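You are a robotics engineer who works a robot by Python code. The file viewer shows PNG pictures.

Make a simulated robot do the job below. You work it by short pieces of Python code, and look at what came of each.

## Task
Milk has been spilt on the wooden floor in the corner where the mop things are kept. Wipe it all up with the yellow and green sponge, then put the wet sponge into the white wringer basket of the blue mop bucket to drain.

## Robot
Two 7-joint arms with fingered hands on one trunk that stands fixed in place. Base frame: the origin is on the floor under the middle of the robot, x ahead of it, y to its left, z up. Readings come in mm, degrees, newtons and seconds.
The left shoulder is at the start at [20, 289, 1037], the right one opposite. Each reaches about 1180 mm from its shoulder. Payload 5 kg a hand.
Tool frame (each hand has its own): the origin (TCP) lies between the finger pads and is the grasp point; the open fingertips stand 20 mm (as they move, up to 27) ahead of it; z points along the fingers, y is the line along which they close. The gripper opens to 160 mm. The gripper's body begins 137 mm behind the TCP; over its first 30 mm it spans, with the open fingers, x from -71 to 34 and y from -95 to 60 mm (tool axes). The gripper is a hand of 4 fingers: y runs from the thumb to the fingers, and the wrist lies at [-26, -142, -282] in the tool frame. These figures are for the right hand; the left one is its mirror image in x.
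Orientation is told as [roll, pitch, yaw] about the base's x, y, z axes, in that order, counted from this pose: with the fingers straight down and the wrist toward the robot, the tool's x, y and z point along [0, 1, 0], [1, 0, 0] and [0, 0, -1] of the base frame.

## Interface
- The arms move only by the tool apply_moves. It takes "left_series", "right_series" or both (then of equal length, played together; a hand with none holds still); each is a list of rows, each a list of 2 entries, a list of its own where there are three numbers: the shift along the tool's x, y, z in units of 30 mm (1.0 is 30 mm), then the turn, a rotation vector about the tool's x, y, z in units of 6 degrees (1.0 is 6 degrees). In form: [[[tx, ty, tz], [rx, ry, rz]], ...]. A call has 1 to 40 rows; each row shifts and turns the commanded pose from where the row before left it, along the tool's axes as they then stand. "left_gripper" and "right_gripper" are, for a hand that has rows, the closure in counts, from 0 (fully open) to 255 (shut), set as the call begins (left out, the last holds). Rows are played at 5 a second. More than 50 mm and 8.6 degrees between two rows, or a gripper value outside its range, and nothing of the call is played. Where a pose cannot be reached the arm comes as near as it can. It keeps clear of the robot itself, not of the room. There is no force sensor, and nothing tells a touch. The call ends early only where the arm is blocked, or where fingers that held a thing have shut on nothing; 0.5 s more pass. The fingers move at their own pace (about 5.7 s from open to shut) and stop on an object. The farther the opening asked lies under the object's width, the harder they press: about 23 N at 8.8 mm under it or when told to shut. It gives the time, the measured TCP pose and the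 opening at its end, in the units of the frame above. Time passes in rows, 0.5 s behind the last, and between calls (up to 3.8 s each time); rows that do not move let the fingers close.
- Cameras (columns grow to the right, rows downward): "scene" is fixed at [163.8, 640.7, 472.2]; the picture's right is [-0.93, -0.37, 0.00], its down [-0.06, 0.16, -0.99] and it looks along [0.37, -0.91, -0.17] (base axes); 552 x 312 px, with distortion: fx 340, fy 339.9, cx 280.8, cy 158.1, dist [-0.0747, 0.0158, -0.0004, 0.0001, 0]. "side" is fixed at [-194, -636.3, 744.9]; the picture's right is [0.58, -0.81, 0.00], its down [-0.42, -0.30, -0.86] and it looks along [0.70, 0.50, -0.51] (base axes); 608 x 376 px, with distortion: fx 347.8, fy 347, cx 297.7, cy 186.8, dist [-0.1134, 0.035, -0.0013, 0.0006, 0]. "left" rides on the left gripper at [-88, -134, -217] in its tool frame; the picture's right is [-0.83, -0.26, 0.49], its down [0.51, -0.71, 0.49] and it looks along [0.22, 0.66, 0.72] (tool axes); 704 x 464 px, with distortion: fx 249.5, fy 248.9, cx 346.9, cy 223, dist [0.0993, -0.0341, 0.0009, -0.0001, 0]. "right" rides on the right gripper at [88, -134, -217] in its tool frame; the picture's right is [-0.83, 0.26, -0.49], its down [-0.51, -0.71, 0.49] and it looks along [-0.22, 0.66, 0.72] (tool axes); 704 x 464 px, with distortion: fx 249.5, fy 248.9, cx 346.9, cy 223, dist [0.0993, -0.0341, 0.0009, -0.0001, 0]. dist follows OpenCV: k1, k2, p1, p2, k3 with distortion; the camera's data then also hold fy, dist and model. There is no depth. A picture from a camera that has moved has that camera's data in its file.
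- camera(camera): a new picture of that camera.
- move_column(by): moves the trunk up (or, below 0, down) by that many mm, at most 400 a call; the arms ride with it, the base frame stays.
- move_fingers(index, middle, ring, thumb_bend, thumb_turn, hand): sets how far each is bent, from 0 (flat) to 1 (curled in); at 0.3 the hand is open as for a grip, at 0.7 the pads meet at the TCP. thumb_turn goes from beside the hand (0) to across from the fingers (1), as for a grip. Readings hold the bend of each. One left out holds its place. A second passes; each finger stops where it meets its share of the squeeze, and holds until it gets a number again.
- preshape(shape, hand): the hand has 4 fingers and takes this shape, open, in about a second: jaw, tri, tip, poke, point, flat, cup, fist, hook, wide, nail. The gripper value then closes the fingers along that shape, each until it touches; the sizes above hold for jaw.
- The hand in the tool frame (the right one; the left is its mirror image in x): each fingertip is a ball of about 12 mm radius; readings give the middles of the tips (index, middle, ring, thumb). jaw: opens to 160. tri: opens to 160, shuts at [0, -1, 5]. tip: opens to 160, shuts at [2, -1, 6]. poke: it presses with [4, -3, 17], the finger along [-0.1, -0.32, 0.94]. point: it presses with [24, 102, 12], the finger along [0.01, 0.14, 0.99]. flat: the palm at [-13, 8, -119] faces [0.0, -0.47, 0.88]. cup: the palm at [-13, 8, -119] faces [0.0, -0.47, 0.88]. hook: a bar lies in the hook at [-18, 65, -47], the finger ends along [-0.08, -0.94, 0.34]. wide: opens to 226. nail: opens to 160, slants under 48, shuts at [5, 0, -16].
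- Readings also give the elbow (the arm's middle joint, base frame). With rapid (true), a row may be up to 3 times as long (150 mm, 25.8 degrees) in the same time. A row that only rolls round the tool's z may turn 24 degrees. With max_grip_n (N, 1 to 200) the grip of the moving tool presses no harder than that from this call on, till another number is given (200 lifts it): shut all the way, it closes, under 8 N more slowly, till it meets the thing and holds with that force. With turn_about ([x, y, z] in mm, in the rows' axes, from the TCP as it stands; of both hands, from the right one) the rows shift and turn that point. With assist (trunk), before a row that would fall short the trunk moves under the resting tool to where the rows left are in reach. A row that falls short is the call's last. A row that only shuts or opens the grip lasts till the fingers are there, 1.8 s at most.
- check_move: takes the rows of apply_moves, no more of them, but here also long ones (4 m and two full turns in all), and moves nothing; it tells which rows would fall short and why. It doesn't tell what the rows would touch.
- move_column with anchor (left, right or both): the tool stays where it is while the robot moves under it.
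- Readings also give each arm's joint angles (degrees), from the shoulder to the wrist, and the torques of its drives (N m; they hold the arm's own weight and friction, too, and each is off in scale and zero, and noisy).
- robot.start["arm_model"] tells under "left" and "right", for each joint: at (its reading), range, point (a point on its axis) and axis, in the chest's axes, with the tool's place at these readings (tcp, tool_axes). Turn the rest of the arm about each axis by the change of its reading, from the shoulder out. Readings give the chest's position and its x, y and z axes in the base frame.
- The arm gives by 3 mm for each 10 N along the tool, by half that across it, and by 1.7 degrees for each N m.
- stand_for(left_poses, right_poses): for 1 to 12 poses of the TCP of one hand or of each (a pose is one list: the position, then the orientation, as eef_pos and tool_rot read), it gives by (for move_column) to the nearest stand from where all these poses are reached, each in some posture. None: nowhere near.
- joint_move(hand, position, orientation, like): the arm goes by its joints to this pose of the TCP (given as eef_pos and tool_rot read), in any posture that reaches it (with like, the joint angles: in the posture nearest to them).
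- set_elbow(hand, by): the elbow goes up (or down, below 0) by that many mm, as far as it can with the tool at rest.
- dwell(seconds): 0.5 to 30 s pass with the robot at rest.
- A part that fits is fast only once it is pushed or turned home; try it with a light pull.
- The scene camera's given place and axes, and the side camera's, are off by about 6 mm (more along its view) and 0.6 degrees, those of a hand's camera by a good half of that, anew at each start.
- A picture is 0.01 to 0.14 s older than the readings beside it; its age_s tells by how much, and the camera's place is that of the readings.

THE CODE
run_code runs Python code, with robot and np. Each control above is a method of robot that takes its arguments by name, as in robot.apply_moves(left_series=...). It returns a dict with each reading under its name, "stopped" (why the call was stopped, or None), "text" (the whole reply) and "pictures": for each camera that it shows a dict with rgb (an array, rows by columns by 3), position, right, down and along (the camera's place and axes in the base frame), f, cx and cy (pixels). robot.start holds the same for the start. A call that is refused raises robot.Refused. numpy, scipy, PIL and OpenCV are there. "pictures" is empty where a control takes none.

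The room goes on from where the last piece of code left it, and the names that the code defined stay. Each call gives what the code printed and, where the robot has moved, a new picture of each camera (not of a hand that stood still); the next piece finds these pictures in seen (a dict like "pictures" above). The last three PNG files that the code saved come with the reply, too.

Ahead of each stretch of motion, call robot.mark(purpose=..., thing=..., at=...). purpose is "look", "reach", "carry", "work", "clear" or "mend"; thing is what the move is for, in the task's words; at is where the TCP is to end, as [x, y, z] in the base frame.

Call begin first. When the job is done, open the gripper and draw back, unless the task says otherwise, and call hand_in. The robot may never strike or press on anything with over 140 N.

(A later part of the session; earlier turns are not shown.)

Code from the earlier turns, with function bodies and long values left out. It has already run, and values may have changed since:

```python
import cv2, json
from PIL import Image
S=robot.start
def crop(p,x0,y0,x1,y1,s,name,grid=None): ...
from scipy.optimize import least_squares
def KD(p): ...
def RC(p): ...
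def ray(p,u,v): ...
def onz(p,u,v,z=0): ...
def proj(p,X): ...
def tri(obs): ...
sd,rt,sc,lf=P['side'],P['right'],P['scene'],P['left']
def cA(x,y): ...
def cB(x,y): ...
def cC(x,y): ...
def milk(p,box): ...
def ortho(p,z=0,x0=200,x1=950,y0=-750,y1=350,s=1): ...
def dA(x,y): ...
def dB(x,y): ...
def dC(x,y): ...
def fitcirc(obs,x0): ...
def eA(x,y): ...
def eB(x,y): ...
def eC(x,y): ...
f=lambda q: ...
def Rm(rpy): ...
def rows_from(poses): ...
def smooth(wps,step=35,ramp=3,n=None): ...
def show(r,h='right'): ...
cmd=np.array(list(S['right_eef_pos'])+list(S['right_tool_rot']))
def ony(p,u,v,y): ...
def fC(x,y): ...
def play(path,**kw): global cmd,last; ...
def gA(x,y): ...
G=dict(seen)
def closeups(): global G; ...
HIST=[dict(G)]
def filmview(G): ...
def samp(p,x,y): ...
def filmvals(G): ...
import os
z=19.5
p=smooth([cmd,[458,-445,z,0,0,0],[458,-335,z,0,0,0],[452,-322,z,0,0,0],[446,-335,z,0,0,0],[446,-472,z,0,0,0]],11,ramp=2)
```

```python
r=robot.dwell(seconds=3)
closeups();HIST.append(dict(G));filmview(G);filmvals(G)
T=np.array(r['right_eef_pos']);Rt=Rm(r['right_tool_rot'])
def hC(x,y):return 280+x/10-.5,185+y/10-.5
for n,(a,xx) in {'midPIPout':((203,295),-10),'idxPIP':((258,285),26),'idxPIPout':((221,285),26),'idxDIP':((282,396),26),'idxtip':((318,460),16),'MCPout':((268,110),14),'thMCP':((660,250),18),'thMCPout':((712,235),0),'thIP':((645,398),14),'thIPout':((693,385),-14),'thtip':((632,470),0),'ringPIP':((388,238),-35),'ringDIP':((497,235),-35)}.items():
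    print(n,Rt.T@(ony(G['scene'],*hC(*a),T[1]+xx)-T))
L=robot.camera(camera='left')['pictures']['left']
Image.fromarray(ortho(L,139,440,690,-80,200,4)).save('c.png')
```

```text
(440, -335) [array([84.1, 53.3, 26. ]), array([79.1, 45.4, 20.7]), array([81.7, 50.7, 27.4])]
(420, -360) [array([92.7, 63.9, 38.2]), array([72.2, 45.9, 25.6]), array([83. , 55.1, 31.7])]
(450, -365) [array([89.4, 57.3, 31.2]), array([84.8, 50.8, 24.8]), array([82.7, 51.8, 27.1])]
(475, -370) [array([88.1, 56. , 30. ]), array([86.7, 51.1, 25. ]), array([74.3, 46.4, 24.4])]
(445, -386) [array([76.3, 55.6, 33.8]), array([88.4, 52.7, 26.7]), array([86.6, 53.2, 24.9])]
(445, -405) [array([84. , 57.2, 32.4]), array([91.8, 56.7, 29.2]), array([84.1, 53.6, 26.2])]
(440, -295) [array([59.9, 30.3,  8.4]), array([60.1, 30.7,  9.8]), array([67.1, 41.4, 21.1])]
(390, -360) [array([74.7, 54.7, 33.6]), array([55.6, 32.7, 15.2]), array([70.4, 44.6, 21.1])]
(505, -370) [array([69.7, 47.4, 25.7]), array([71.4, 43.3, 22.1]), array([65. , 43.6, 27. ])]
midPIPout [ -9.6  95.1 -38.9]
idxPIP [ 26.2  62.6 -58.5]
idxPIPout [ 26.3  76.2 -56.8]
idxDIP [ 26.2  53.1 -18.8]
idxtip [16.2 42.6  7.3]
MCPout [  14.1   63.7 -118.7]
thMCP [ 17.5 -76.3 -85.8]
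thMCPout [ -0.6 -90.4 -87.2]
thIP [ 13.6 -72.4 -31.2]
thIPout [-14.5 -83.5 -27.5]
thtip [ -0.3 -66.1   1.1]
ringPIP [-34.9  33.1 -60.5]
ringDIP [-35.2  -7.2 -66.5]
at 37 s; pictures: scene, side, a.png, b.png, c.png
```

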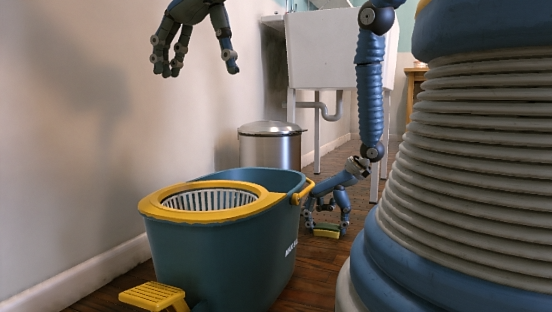

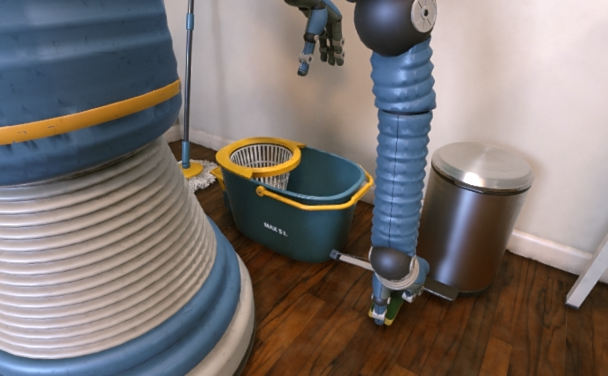

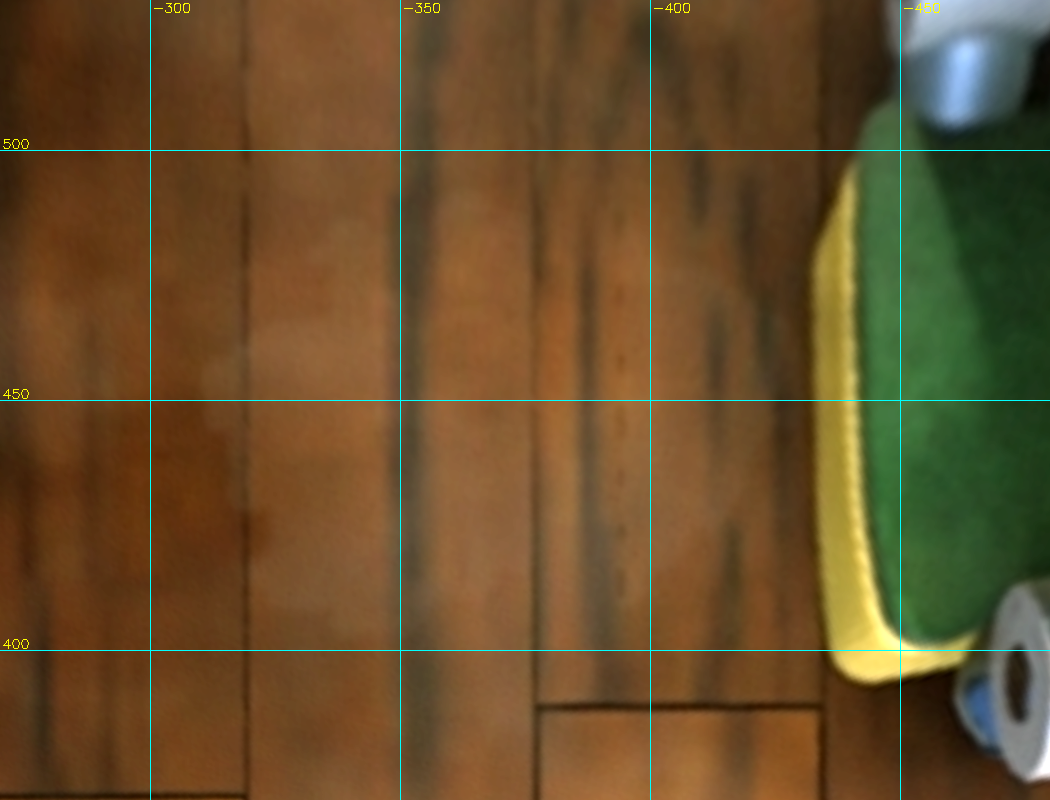

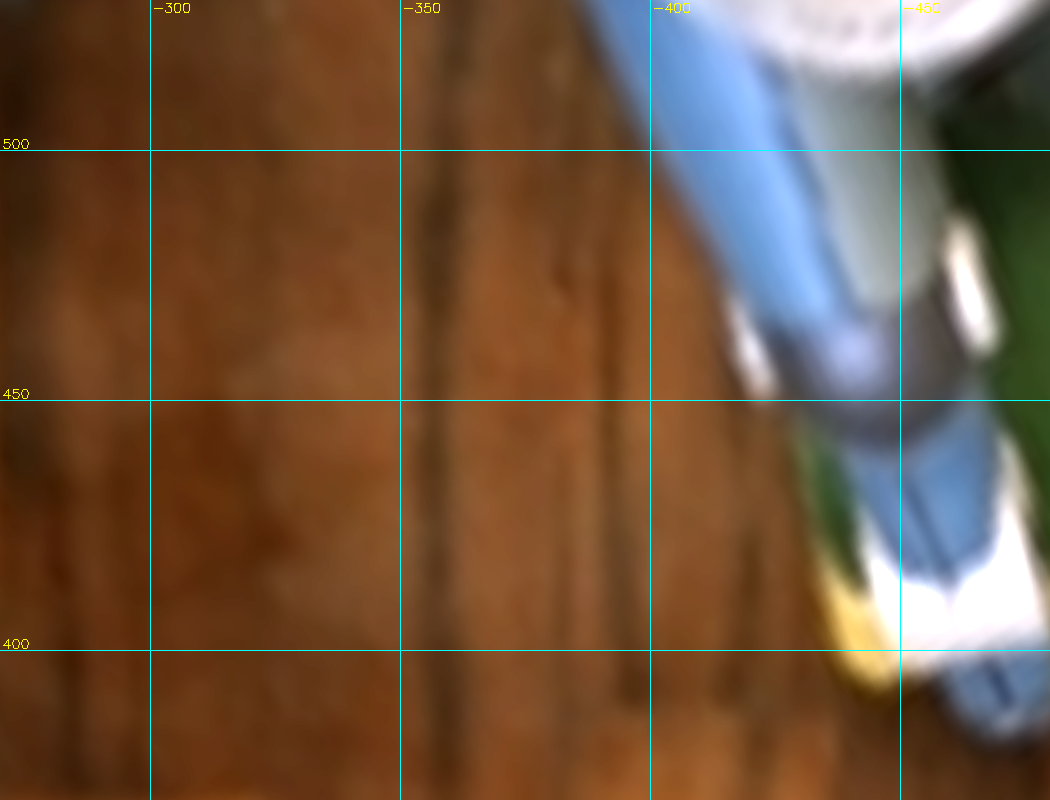

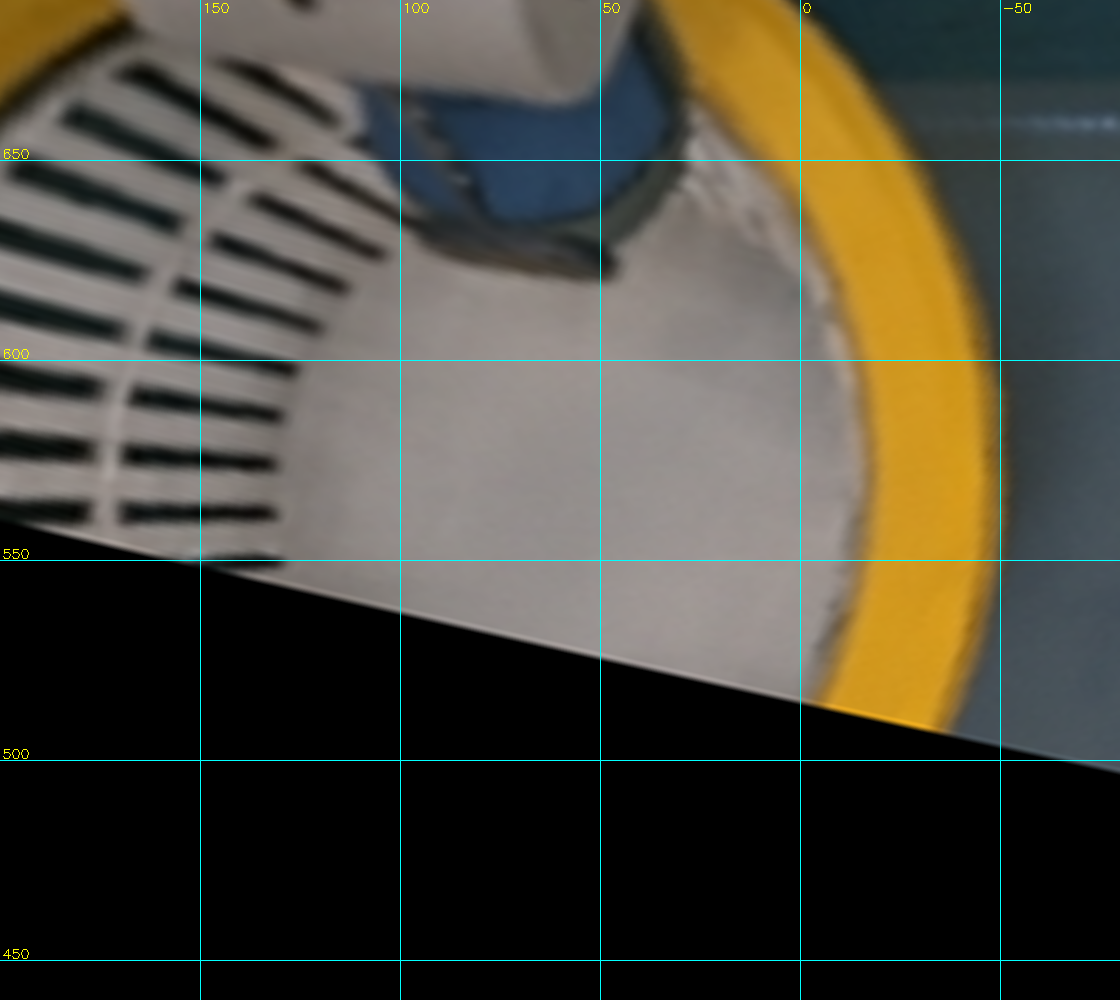

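```python
print('mop head',onz(sd,187,172,30))
pR=smooth([cmd,[446,-464,110,0,0,0],[450,-415,285,0,0,3],[472,-305,345,0,0,12],[522,-100,345,0,0,25],[558,50,330,0,0,34]],38,ramp=4)
cl=np.array(list(S['left_eef_pos'])+list(S['left_tool_rot']))
pL=smooth([cl,[700,130,600,*cl[3:]]],25,ramp=3)
pL=np.vstack([pL,np.repeat(pL[-1:],len(pR)-len(pL),0)])
print(pR)
c=robot.check_move(right_series=rows_from(pR),left_series=rows_from(pL));print(c['text'])
if 'every row is in reach' in c['text'] and onz(sd,187,172,30)[1]>400:
    robot.mark(purpose='carry',thing='wet sponge, to the white wringer basket',at=[558,50,330])
    r=play(pR,left_series=rows_from(pL));show(r,'left')
    G={k:robot.camera(camera=k)['pictures'][k] for k in ('right','side','scene','left')}
    crop(G['scene'],120,50,310,240,6,'a.png',10)
    crop(G['side'],200,50,360,210,7,'b.png',10)
    crop(G['right'],180,150,500,440,3,'c.png',20)
```

```text
mop head [601.8 530.2  30. ]
[[ 446.  -472.    19.5    0.     0.     0. ]
 [ 446.  -471.8   26.8    0.     0.     0. ]
 [ 446.  -471.    41.5    0.     0.     0. ]
 [ 446.  -469.3   63.4    0.     0.     0. ]
 [ 446.  -466.2   92.4    0.     0.     0. ]
 [ 446.  -461.4  128.7    0.     0.     0. ]
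 [ 446.4 -454.8  167.4    0.     0.     0.3]
 [ 447.1 -446.1  206.3    0.     0.     0.9]
 [ 448.1 -435.2  242.5    0.     0.     1.6]
 [ 449.3 -422.1  273.2    0.     0.     2.5]
 [ 451.4 -404.7  297.2    0.     0.     3.8]
 [ 457.  -375.3  320.3    0.     0.     6.2]
 [ 464.5 -339.3  338.1    0.     0.     9.3]
 [ 472.3 -303.8  345.     0.     0.    12.1]
 [ 480.  -269.8  345.     0.     0.    14.5]
 [ 488.4 -234.7  345.     0.     0.    16.8]
 [ 497.3 -198.9  345.     0.     0.    19. ]
 [ 506.4 -162.8  345.     0.     0.    21.2]
 [ 515.4 -126.7  345.     0.     0.    23.4]
 [ 524.1  -91.2  344.9    0.     0.    25.5]
 [ 532.7  -55.8  343.2    0.     0.    27.7]
 [ 541.1  -20.5  339.7    0.     0.    29.8]
 [ 547.9    7.7  336.     0.     0.    31.5]
 [ 553.    28.9  333.     0.     0.    32.8]
 [ 556.3   43.   331.     0.     0.    33.6]
 [ 558.    50.   330.     0.     0.    34. ]]
every row is in reach
left fingertips at the last pose, as now bent (base frame): [[789.0, 120.0, 597.0], [790.0, 150.0, 596.0], [791.0, 179.0, 602.0], [605.0, 131.0, 599.0]]
right fingertips at the last pose, as now bent (base frame): [[588.0, 90.0, 324.0], [606.0, 65.0, 324.0], [573.0, 8.0, 419.0], [512.0, 20.0, 326.0]]
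stopped None t 43.5
  eef_pos [557.3, 51.0, 331.3]
  tool_rot [0.0, 0.0, 34.1]
  opening 73.5
  bend [0.52, 0.52, 0.96, 0.5, 1.0]
  fingertips [[16.3, 46.7, 7.0], [-14.9, 48.5, 6.7], [-44.8, -11.2, -88.0], [-0.4, -54.7, 5.8]]
  joint angles [90.4, -11.9, 18.8, 92.2, 4.1, 36.4, -32.0]
  joint torques [39.54, -0.82, 8.32, -4.61, -1.33, 3.14, 0.22]
  elbow [453.5, -185.7, 1009.4]
  chest [8.4, 1.4, 1038.1]
  cmd [558.  50. 330.   0.   0.  34.]
stopped None t 43.5
  eef_pos [697.7, 130.9, 601.8]
  tool_rot [0.0, 0.1, 0.0]
  opening 159.7
  bend [0.3, 0.3, 0.3, 0.3, 0.97]
  fingertips [[-11.6, 91.2, 4.8], [19.7, 92.2, 6.7], [47.7, 92.7, -0.1], [0.3, -93.1, 2.8]]
  joint angles [114.5, 18.2, 35.9, 107.4, 48.8, 43.3, -66.0]
  joint torques [48.95, -8.68, 16.15, -8.93, -1.76, 0.34, 1.09]
  elbow [423.7, 406.5, 1193.5]
  chest [8.4, 1.4, 1038.1]
at 44 s; pictures: scene, right, left, side, a.png, b.png, c.png
```

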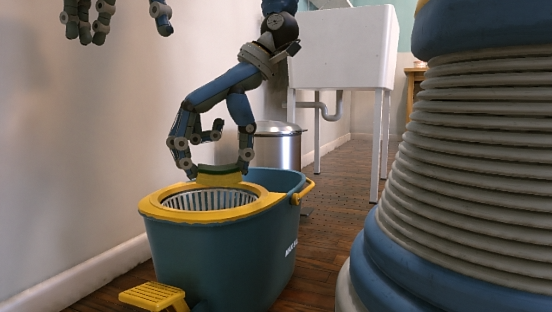

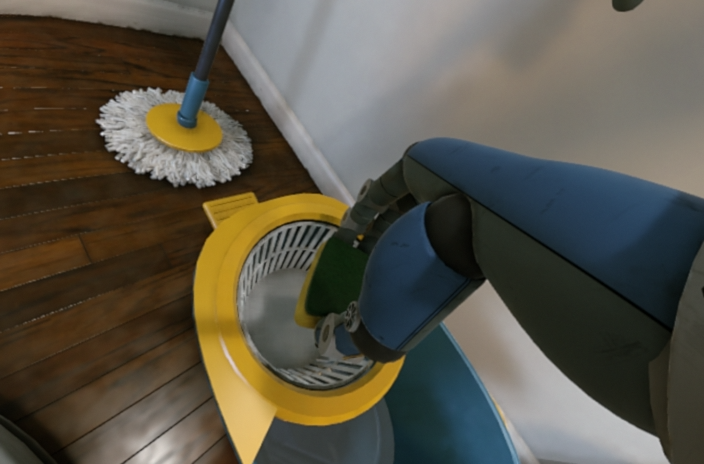

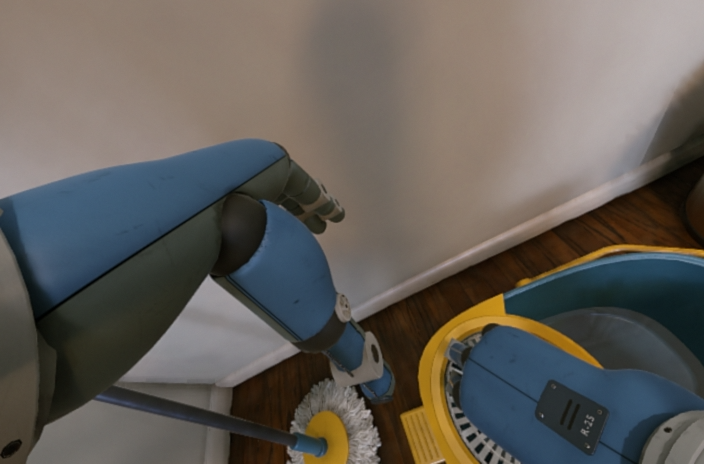

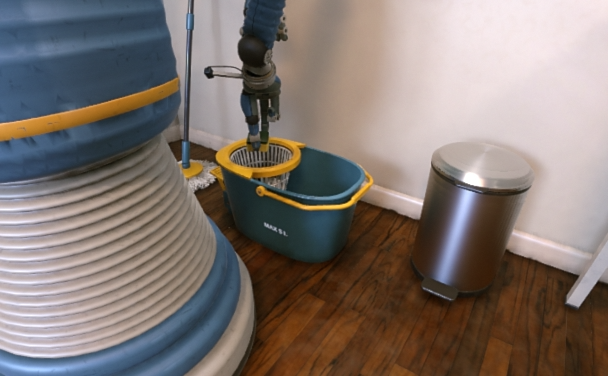

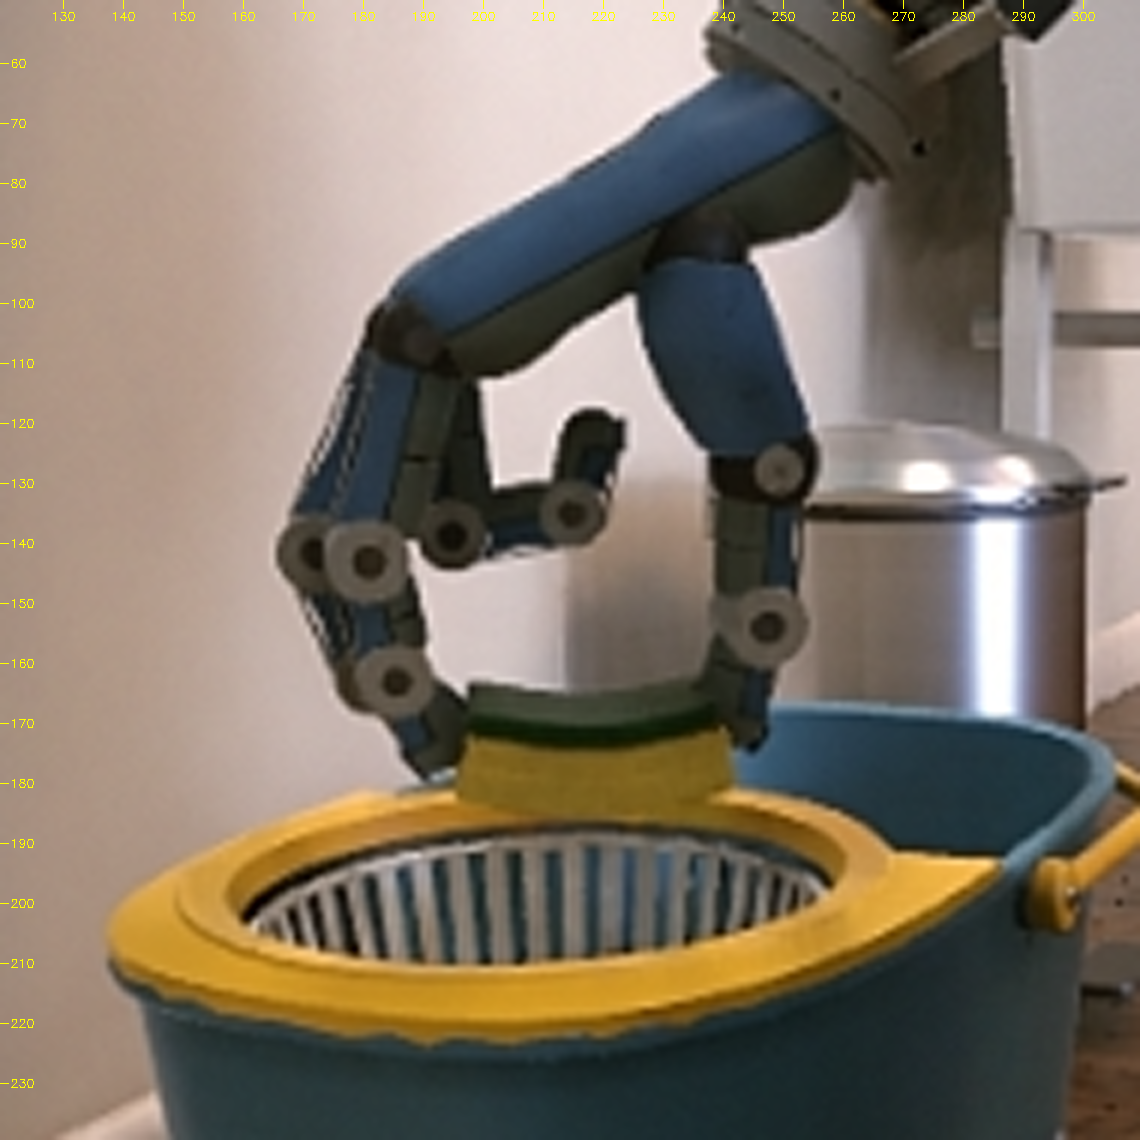

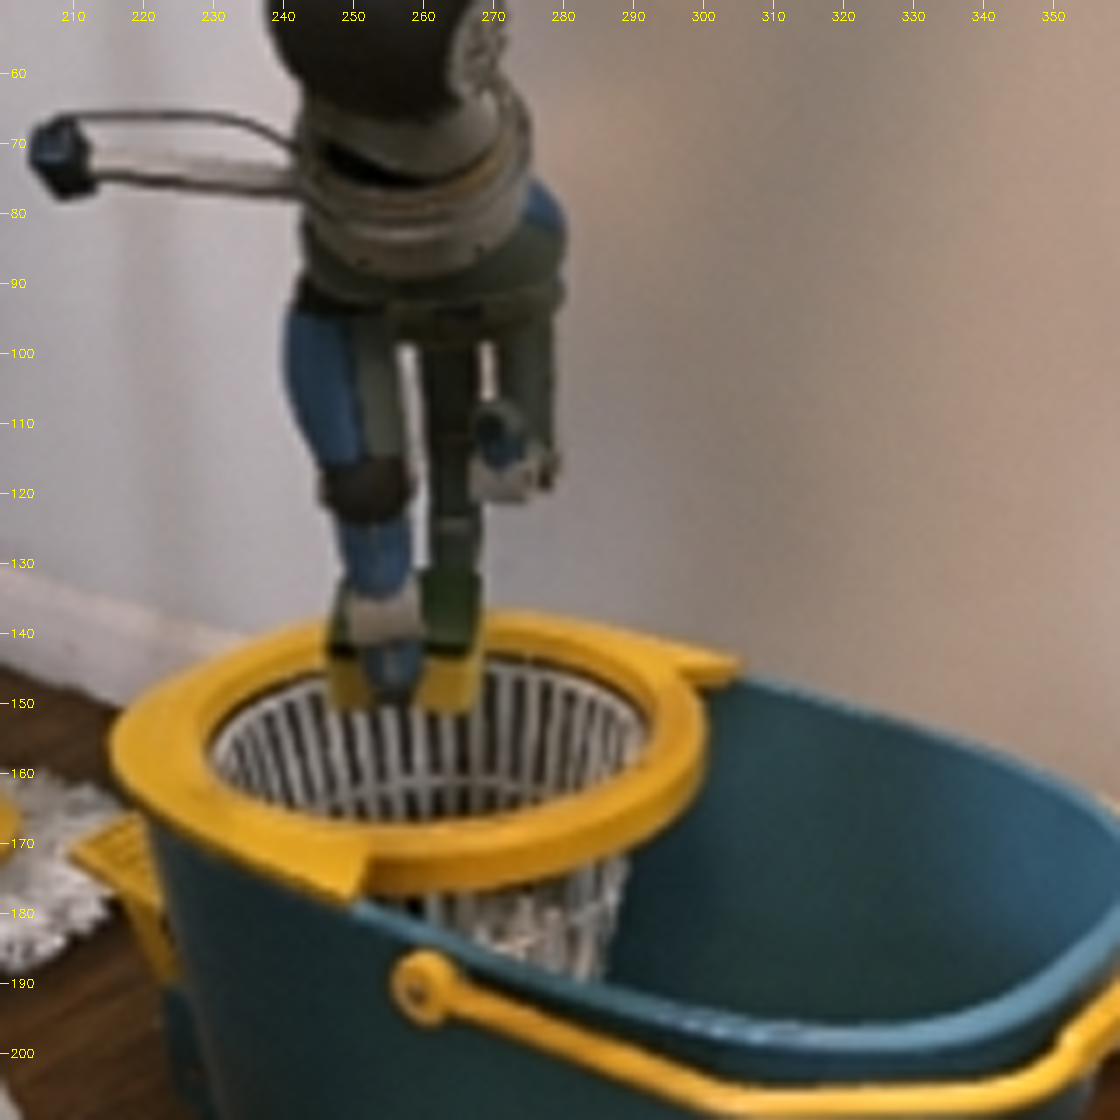

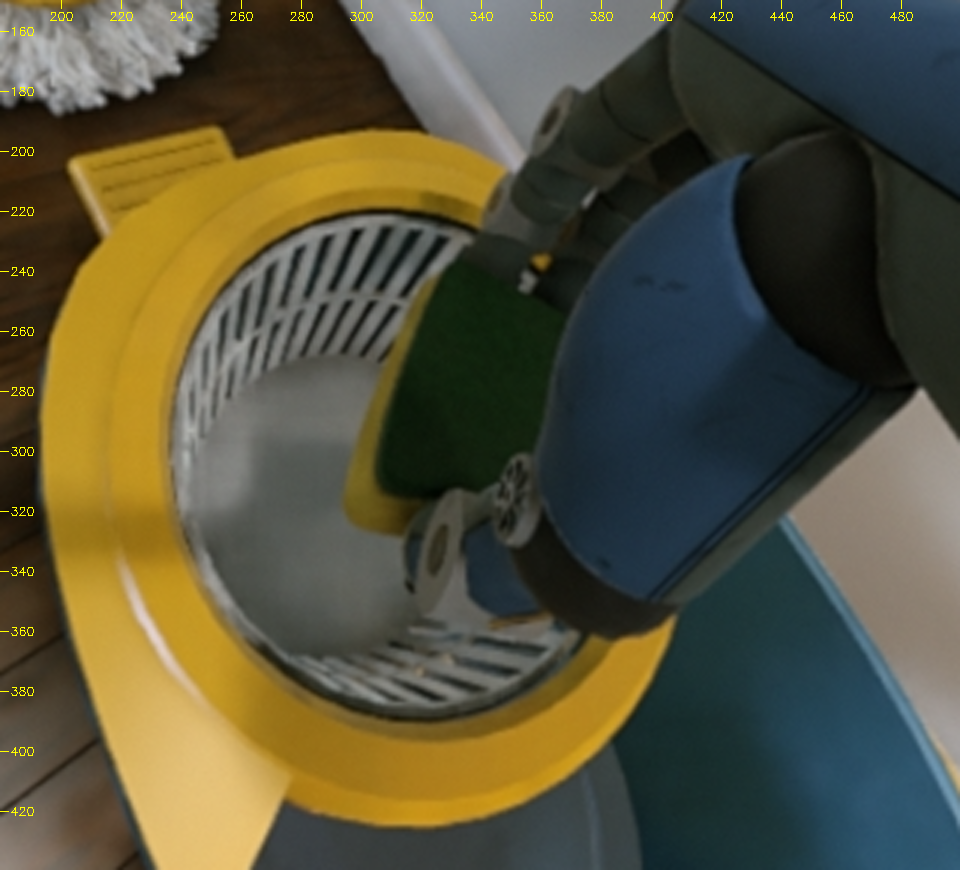

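```python
T=np.array(last['right_eef_pos']);Rt=Rm(last['right_tool_rot'])
def iA(x,y):return 120+x/6-.5,50+y/6-.5
def iC(x,y):return 180+x/3-.5,150+y/3-.5
def ontx(p,u,v,xx):
    o,d=ray(p,u,v);o=Rt.T@(o-T);d=Rt.T@d;return o+d*(xx-o[0])/d[0]
for n,(a,xx) in {'midPIPout':((277,552),-15),'midDIPout':((334,680),-15),'idxPIPout':((324,562),20),'idxtip':((432,748),16),'MCPout':((366,335),14),'thMCPout':((820,460),5),'thIPout':((809,625),5),'thtip':((735,722),0),'thtipout':((768,735),0),'spbottom':((590,822),33),'spbottomL':((455,800),33),'spbottomR':((737,790),33),'rimL':((243,925),0),'rimR':((833,885),0),'collL':((225,900),0),'collR':((846,868),0)}.items():
    print(n,ontx(G['scene'],*iA(*a),xx))
h=G['right']
rimpts=[(177,440),(195,350),(240,275),(310,228),(390,215),(465,232),(560,650),(500,688),(430,705),(360,697),(290,668)]
botpts=[(205,455),(240,393),(300,359),(375,360),(415,625),(370,652),(320,658)]
for z in (250,258,266):
    f=lambda q:[np.linalg.norm(onz(h,*iC(*a),z)[:2]-q[:2])-q[2] for a in rimpts]
    q=least_squares(f,[563,53,100]);print('rim',z,q.x,q.fun,Rt.T@(np.r_[q.x[:2],z]-T))
for z in (130,139,148):
    f=lambda q:[np.linalg.norm(onz(h,*iC(*a),z)[:2]-q[:2])-q[2] for a in botpts]
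    q=least_squares(f,[563,53,100]);print('bot',z,q.x,q.fun,Rt.T@(np.r_[q.x[:2],z]-T))
obs=[(lf,*eA(*a)) for a in [(268,402),(256,440),(253,480),(257,530),(270,575)]]+[(rt,*dB(*a)) for a in [(115,402),(165,386),(230,380),(300,387),(380,408)]]+[(h,*iC(*a)) for a in botpts]
print(fitcirc(obs,[563,51,150,70]))
crop(G['side'],305,240,465,360,7,'a.png',10)
```

```text
midPIPout [-15.   91.5 -55.5]
midDIPout [-15.   74.8 -10.1]
idxPIPout [ 20.   72.6 -55.9]
idxtip [16.  40.9  8.9]
MCPout [  14.    56.3 -129.4]
thMCPout [  5.  -94.1 -85. ]
thIPout [  5.  -89.5 -27.1]
thtip [  0.  -63.3   7.7]
thtipout [  0.  -75.   12.9]
spbottom [ 33.  -10.6  33. ]
spbottomL [33.  33.4 23.2]
spbottomR [ 33.  -60.4  24.4]
rimL [  0.  108.6  72. ]
rimR [  0.  -97.6  69.7]
collL [  0.  114.   62.8]
collR [   0.  -102.5   63.6]
rim 250 [571.2  57.1 103.3] [-0.1 -0.6  0.3  0.4  0.  -0.3  0.7 -0.5 -0.5 -0.4  0.9] [-2.7 14.9 81.3]
rim 258 [566.5  56.9 100.5] [-0.1 -0.6  0.3  0.4  0.  -0.3  0.7 -0.4 -0.5 -0.4  0.9] [-0.3 10.9 73.3]
rim 266 [561.8  56.7  97.7] [-0.1 -0.5  0.3  0.4  0.  -0.3  0.7 -0.4 -0.4 -0.3  0.8] [ 2.2  6.9 65.3]
bot 130 [573.1  53.8  78. ] [-1.   0.9  0.1 -0.2 -0.5  0.4  0.3] [ -6.5  14.7 201.3]
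bot 139 [569.3  53.7  76.3] [-1.   0.9  0.1 -0.2 -0.5  0.4  0.3] [ -4.5  11.5 192.3]
bot 148 [565.5  53.6  74.7] [-1.   0.9  0.1 -0.2 -0.5  0.4  0.3] [ -2.4   8.3 183.3]
(array([567.9,  54.5, 141.6,  76.3]), array([ 1.4,  1.1,  0.3,  1.2,  1.8,  0.7,  0.1, -0.5, -1.5, -0.4, -2.2, -0.4, -1. , -1. , -0.2,  0.5,  0.3]))
at 44 s; pictures: a.png
```

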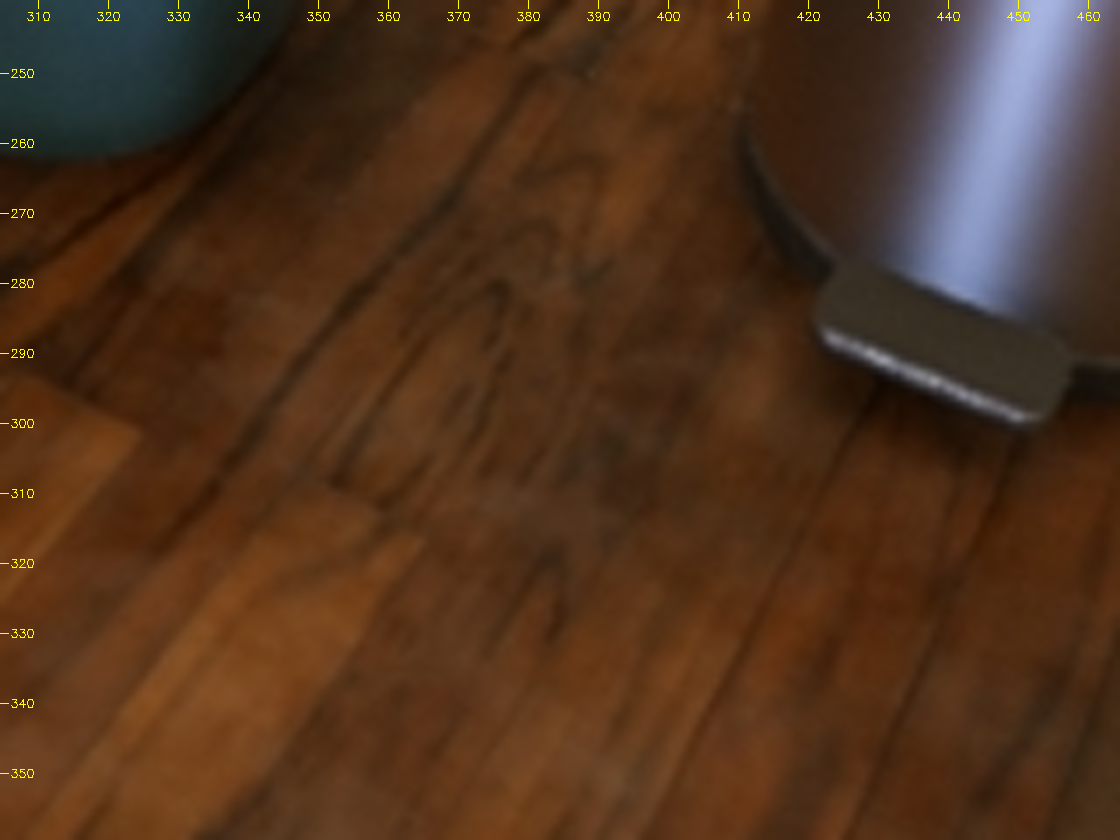

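```python
rng=np.random.default_rng(0);U=rng.normal(size=(160,3));U/=np.linalg.norm(U,axis=1)[:,None]
def sph(c,r):return np.array(c)+r*U
def cyl(c,r,w):
    a=np.linspace(0,2*np.pi,24,endpoint=False);return np.vstack([np.array(c)+np.c_[np.full(24,s*w),r*np.cos(a),r*np.sin(a)] for s in(-1,1)])
def seg(a,b,r):return np.vstack([sph(np.array(a)*(1-t)+np.array(b)*t,r)[:60] for t in (.25,.5,.75)])
def hand(df,dt):
    f=df/44;t=dt/38;L=lambda a,b,s:np.array(a,float)*(1-s)+np.array(b,float)*s
    P=[]
    for m,p,d,tp in [((-21,55,-122),L((-21,85,-56),(-21,103,-69),f),L((-18,69,-16),(-18,104,-22),f),L((-15,48.5,6.7),(-15,92,6),f)),((14,48,-128),L((13,66,-56),(13,72,-61),f),L((15,57,-17),(15,86,-22),f),L((16,46.7,7),(15,91,5),f)),((-52,45,-130),(-50,38,-60),(-47,-3,-67),(-45,-11,-88))]:
        P+=[sph(m,17),cyl(p,13.5,13),cyl(d,13,12),sph(tp,12),seg(m,p,14),seg(p,d,12.5),seg(d,tp,12)]
    ip=L((2,-68,-27),(2,-85,-32),t);tp=L((0,-54.7,5.8),(0,-93,3),t)
    P+=[sph((8,-43,-164),21),sph((8,-53,-125),25),sph((5,-70,-86),17.5),cyl(ip,14.5,15),sph(tp,14),seg((5,-68,-86),ip,14),seg(ip,tp,13.5)]
    P+=[np.array([[x,y,z] for x in(-33,33) for y in (-53-dt*.4,42+df*.4) for z in (0,26)])]
    return np.vstack(P)
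BC=np.array([566.5,55.5])
def clear(X):
    r=np.linalg.norm(X[:,:2]-BC,axis=1);z=X[:,2]
    wall=np.where(z<=260,75+.203*(z-141),np.minimum(99+(z-260)*2,104+(z-262)*.3))
    c=wall-r
    return np.where(z>276,np.hypot(np.maximum(108-r,0),z-276),c)
def soft(c):return -np.log(np.exp(-np.clip(c,-20,50)*3).sum())/3
from scipy.optimize import minimize
for name,(df,dt) in {'thumb':(0,25),'both':(12.5,12.5)}.items():
  Hh=np.vstack([hand(0,0),hand(df,dt)])
  for th in (0,10,16,22,28):
    Rr=Rm([0,-th,34]);Y=Hh@Rr.T;o=[]
    for hh in (190,200,210,220):
        q=minimize(lambda q:-soft(clear(Y+[q[0],q[1],hh])),BC,method='Nelder-Mead',options={'xatol':.2,'fatol':.05})
        o.append((hh,q.x.round().tolist(),round(float(clear(Y+[*q.x,hh]).min()),1)))
    print(name,th,o,'sponge dz',(Rr@[-4,-4,15])[2].round(),(Rr@[0,-53,25])[2].round())
```

```text
thumb 0 [(190, [561.0, 70.0], -7.8), (200, [561.0, 70.0], -5.8), (210, [561.0, 70.0], -3.3), (220, [564.0, 71.0], 1.0)] sponge dz -15.0 -25.0
thumb 10 [(190, [571.0, 67.0], -2.8), (200, [572.0, 67.0], -0.0), (210, [572.0, 67.0], 2.0), (220, [572.0, 67.0], 4.0)] sponge dz -15.0 -34.0
thumb 16 [(190, [575.0, 69.0], -1.3), (200, [575.0, 69.0], 0.8), (210, [575.0, 69.0], 2.8), (220, [575.0, 69.0], 4.8)] sponge dz -16.0 -39.0
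thumb 22 [(190, [578.0, 75.0], -0.3), (200, [578.0, 75.0], 1.7), (210, [578.0, 74.0], 3.8), (220, [579.0, 70.0], 6.3)] sponge dz -15.0 -43.0
thumb 28 [(190, [584.0, 75.0], -1.2), (200, [584.0, 75.0], 0.8), (210, [584.0, 75.0], 2.8), (220, [585.0, 74.0], 5.4)] sponge dz -15.0 -47.0
both 0 [(190, [558.0, 59.0], -5.6), (200, [558.0, 59.0], -3.5), (210, [559.0, 60.0], -0.4), (220, [560.0, 59.0], 2.4)] sponge dz -15.0 -25.0
both 10 [(190, [566.0, 63.0], -3.5), (200, [566.0, 63.0], -1.4), (210, [566.0, 63.0], 0.6), (220, [566.0, 63.0], 2.6)] sponge dz -15.0 -34.0
both 16 [(190, [569.0, 69.0], -3.0), (200, [568.0, 70.0], -0.6), (210, [570.0, 65.0], 1.8), (220, [570.0, 65.0], 3.8)] sponge dz -16.0 -39.0
both 22 [(190, [575.0, 73.0], -4.1), (200, [575.0, 73.0], -2.1), (210, [575.0, 72.0], 0.1), (220, [573.0, 72.0], 4.9)] sponge dz -15.0 -43.0
both 28 [(190, [582.0, 74.0], -4.5), (200, [582.0, 74.0], -2.4), (210, [582.0, 73.0], -0.5), (220, [585.0, 69.0], 3.1)] sponge dz -15.0 -47.0
at 44 s; pictures: none, as the robot has not moved
```

```python
pD=smooth([cmd,[571,64,285,0,-15,34],[577,72,245,0,-22,34],[578,73,201,0,-22,34]],15,ramp=2)
Hc=hand(0,0)
cl_=[clear(Hc@Rm(q[3:]).T+q[:3]).min() for q in pD]
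print(np.c_[pD,cl_])
c=robot.check_move(right_series=rows_from(pD));print(c['text'])
if 'every row is in reach' in c['text'] and min(cl_)>0.5:
    robot.mark(purpose='carry',thing='wet sponge, into the white wringer basket',at=[578,73,203])
    r=play(pD)
    def views():
        global G
        G={k:robot.camera(camera=k)['pictures'][k] for k in ('right','side','scene','left')}
        crop(G['scene'],120,100,330,250,5,'a.png',10)
        crop(G['left'],400,280,640,464,5,'b.png',20)
        crop(G['right'],180,110,500,440,3,'c.png',20)
    views()
```

```text
[[558.   50.  330.    0.    0.   34.   46.1]
 [559.6  51.6 325.5   0.   -1.9  34.   44.9]
 [562.7  54.8 316.6   0.   -5.4  34.   44.7]
 [566.8  59.2 302.9   0.  -10.1  34.   40.6]
 [570.2  63.  288.9   0.  -14.1  34.   31.4]
 [573.   66.6 274.8   0.  -17.4  34.   29.1]
 [575.5  70.  260.3   0.  -20.5  34.   21.8]
 [577.   72.  245.7   0.  -22.   34.   16.5]
 [577.5  72.5 230.9   0.  -22.   34.   12.7]
 [577.9  72.9 216.    0.  -22.   34.    5.5]
 [578.   73.  206.    0.  -22.   34.    2.5]
 [578.   73.  201.    0.  -22.   34.    1.5]]
every row is in reach
right fingertips at the last pose, as now bent (base frame): [[607.0, 113.0, 213.0], [625.0, 87.0, 214.0], [567.0, 12.0, 280.0], [537.0, 46.0, 177.0]]
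stopped None t 46.3
  eef_pos [580.2, 72.7, 203.4]
  tool_rot [-0.1, -21.5, 34.1]
  opening 72.8
  bend [0.52, 0.52, 0.96, 0.51, 1.0]
  fingertips [[16.3, 46.7, 7.0], [-14.9, 48.5, 6.7], [-44.8, -11.2, -88.0], [-1.2, -53.6, 5.3]]
  joint angles [63.2, -8.0, 17.5, 67.6, -20.9, 55.0, -23.8]
  joint torques [32.77, -7.84, 7.27, -1.87, -1.79, 3.84, 0.3]
  elbow [397.7, -217.8, 809.5]
  chest [7.9, 0.6, 1036.3]
  cmd [578.  73. 201.   0. -22.  34.]
at 46 s; pictures: scene, right, side, a.png, b.png, c.png
```

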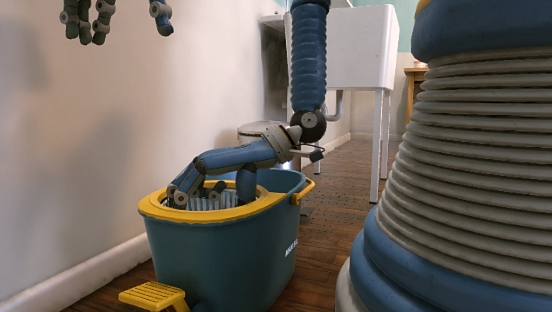

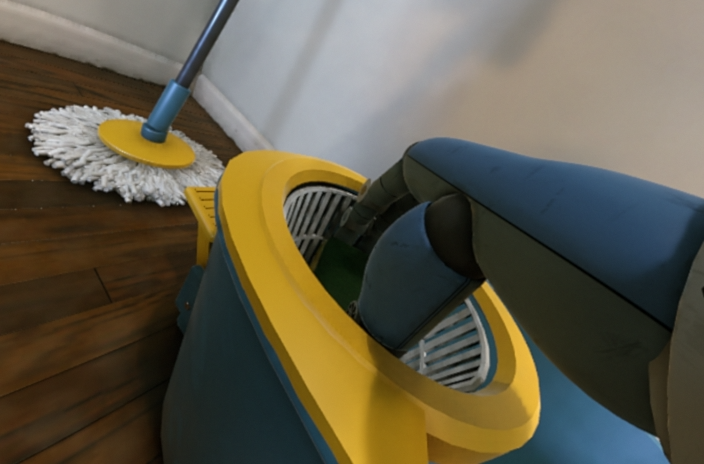

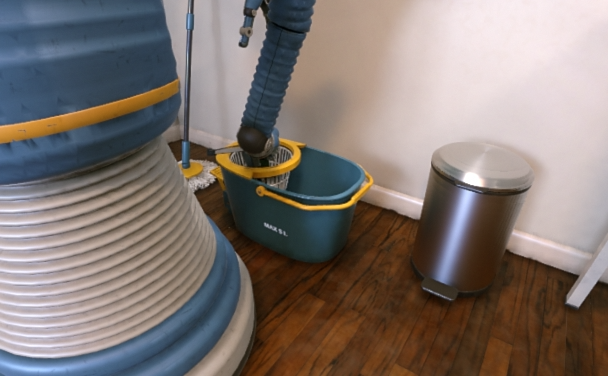

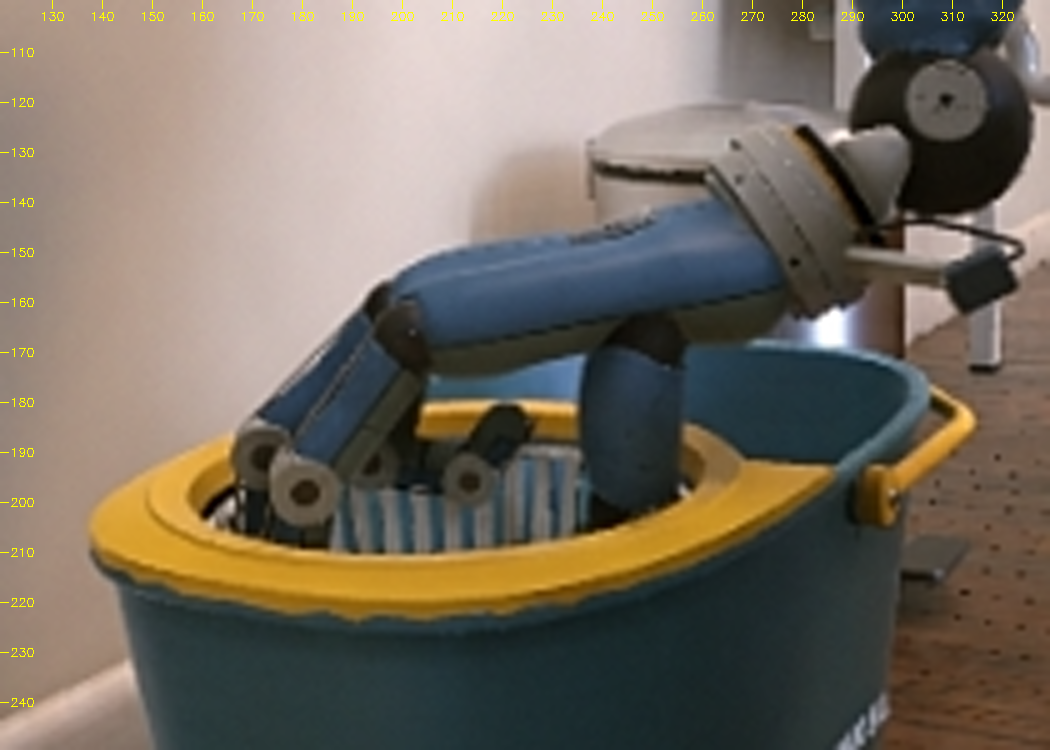

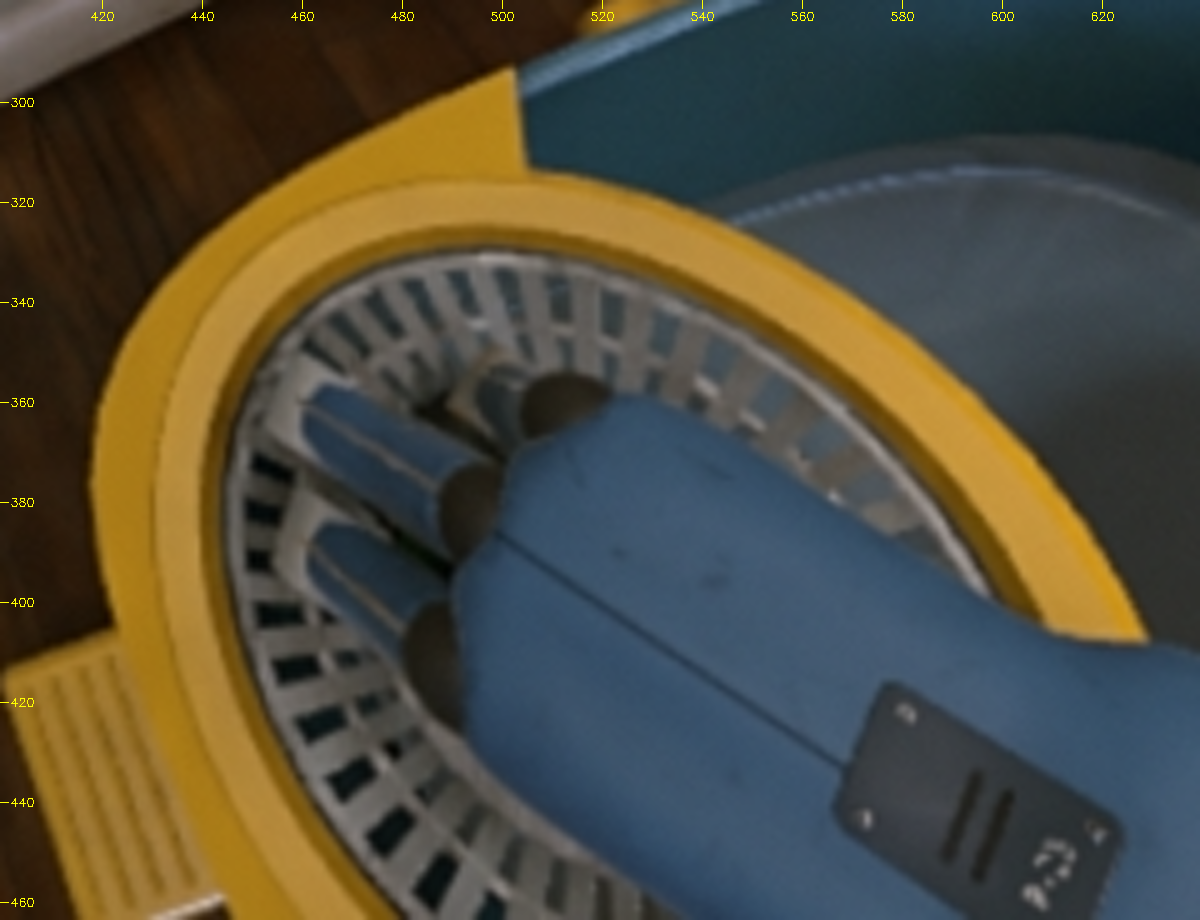

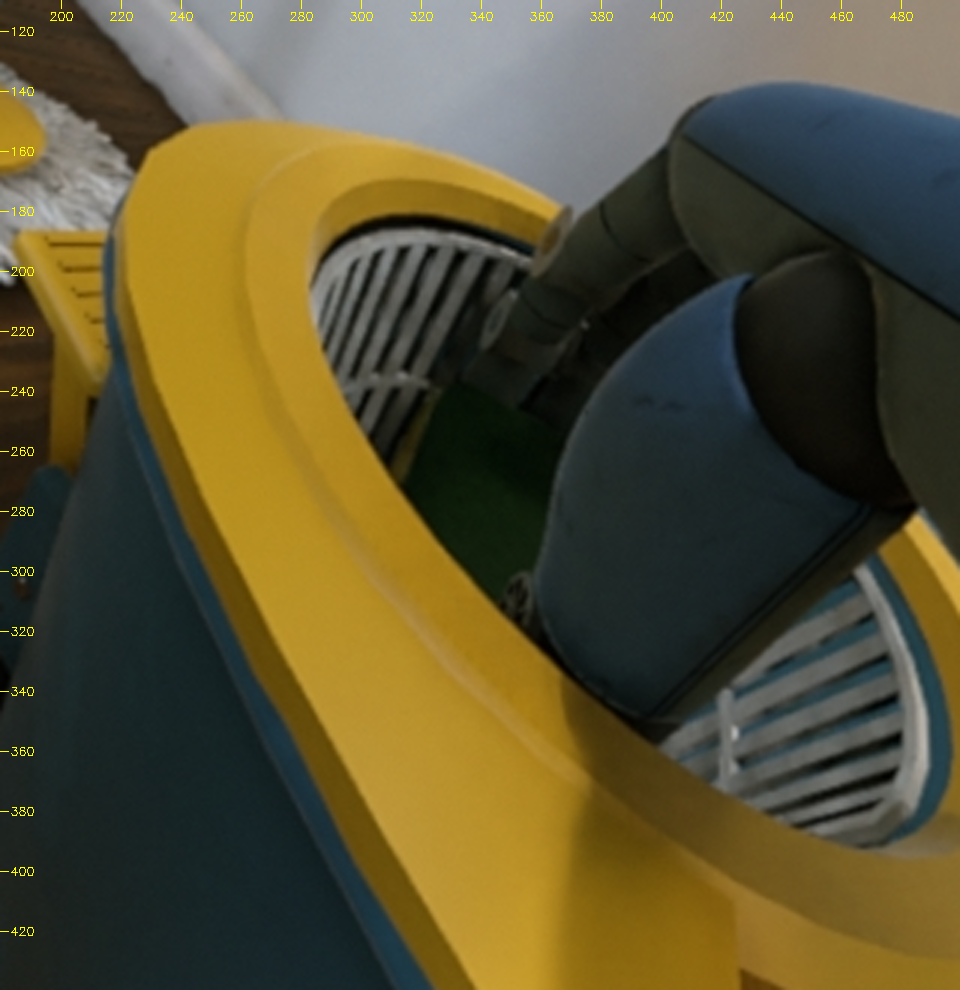

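```python
robot.mark(purpose='clear',thing='wet sponge',at=[579,73,203])
r=robot.move_fingers(thumb_bend=0.39,index=0.50,middle=0.51,hand='right');show(r)
views()
```

```text
stopped None t 47.6
  eef_pos [581.1, 76.8, 203.9]
  tool_rot [-0.4, -21.7, 34.2]
  opening 109.9
  bend [0.5, 0.52, 0.96, 0.38, 1.0]
  fingertips [[10.8, 52.2, 6.9], [-18.8, 48.4, 6.2], [-44.8, -11.2, -88.0], [-4.5, -72.4, 4.8]]
  joint angles [63.1, -8.2, 17.5, 67.3, -20.8, 55.0, -24.1]
  joint torques [31.44, -4.23, 5.12, -0.25, -1.21, 3.47, 0.27]
  elbow [397.4, -216.2, 809.3]
  chest [8.0, 0.7, 1036.3]
at 48 s; pictures: scene, right, side, a.png, b.png, c.png
```

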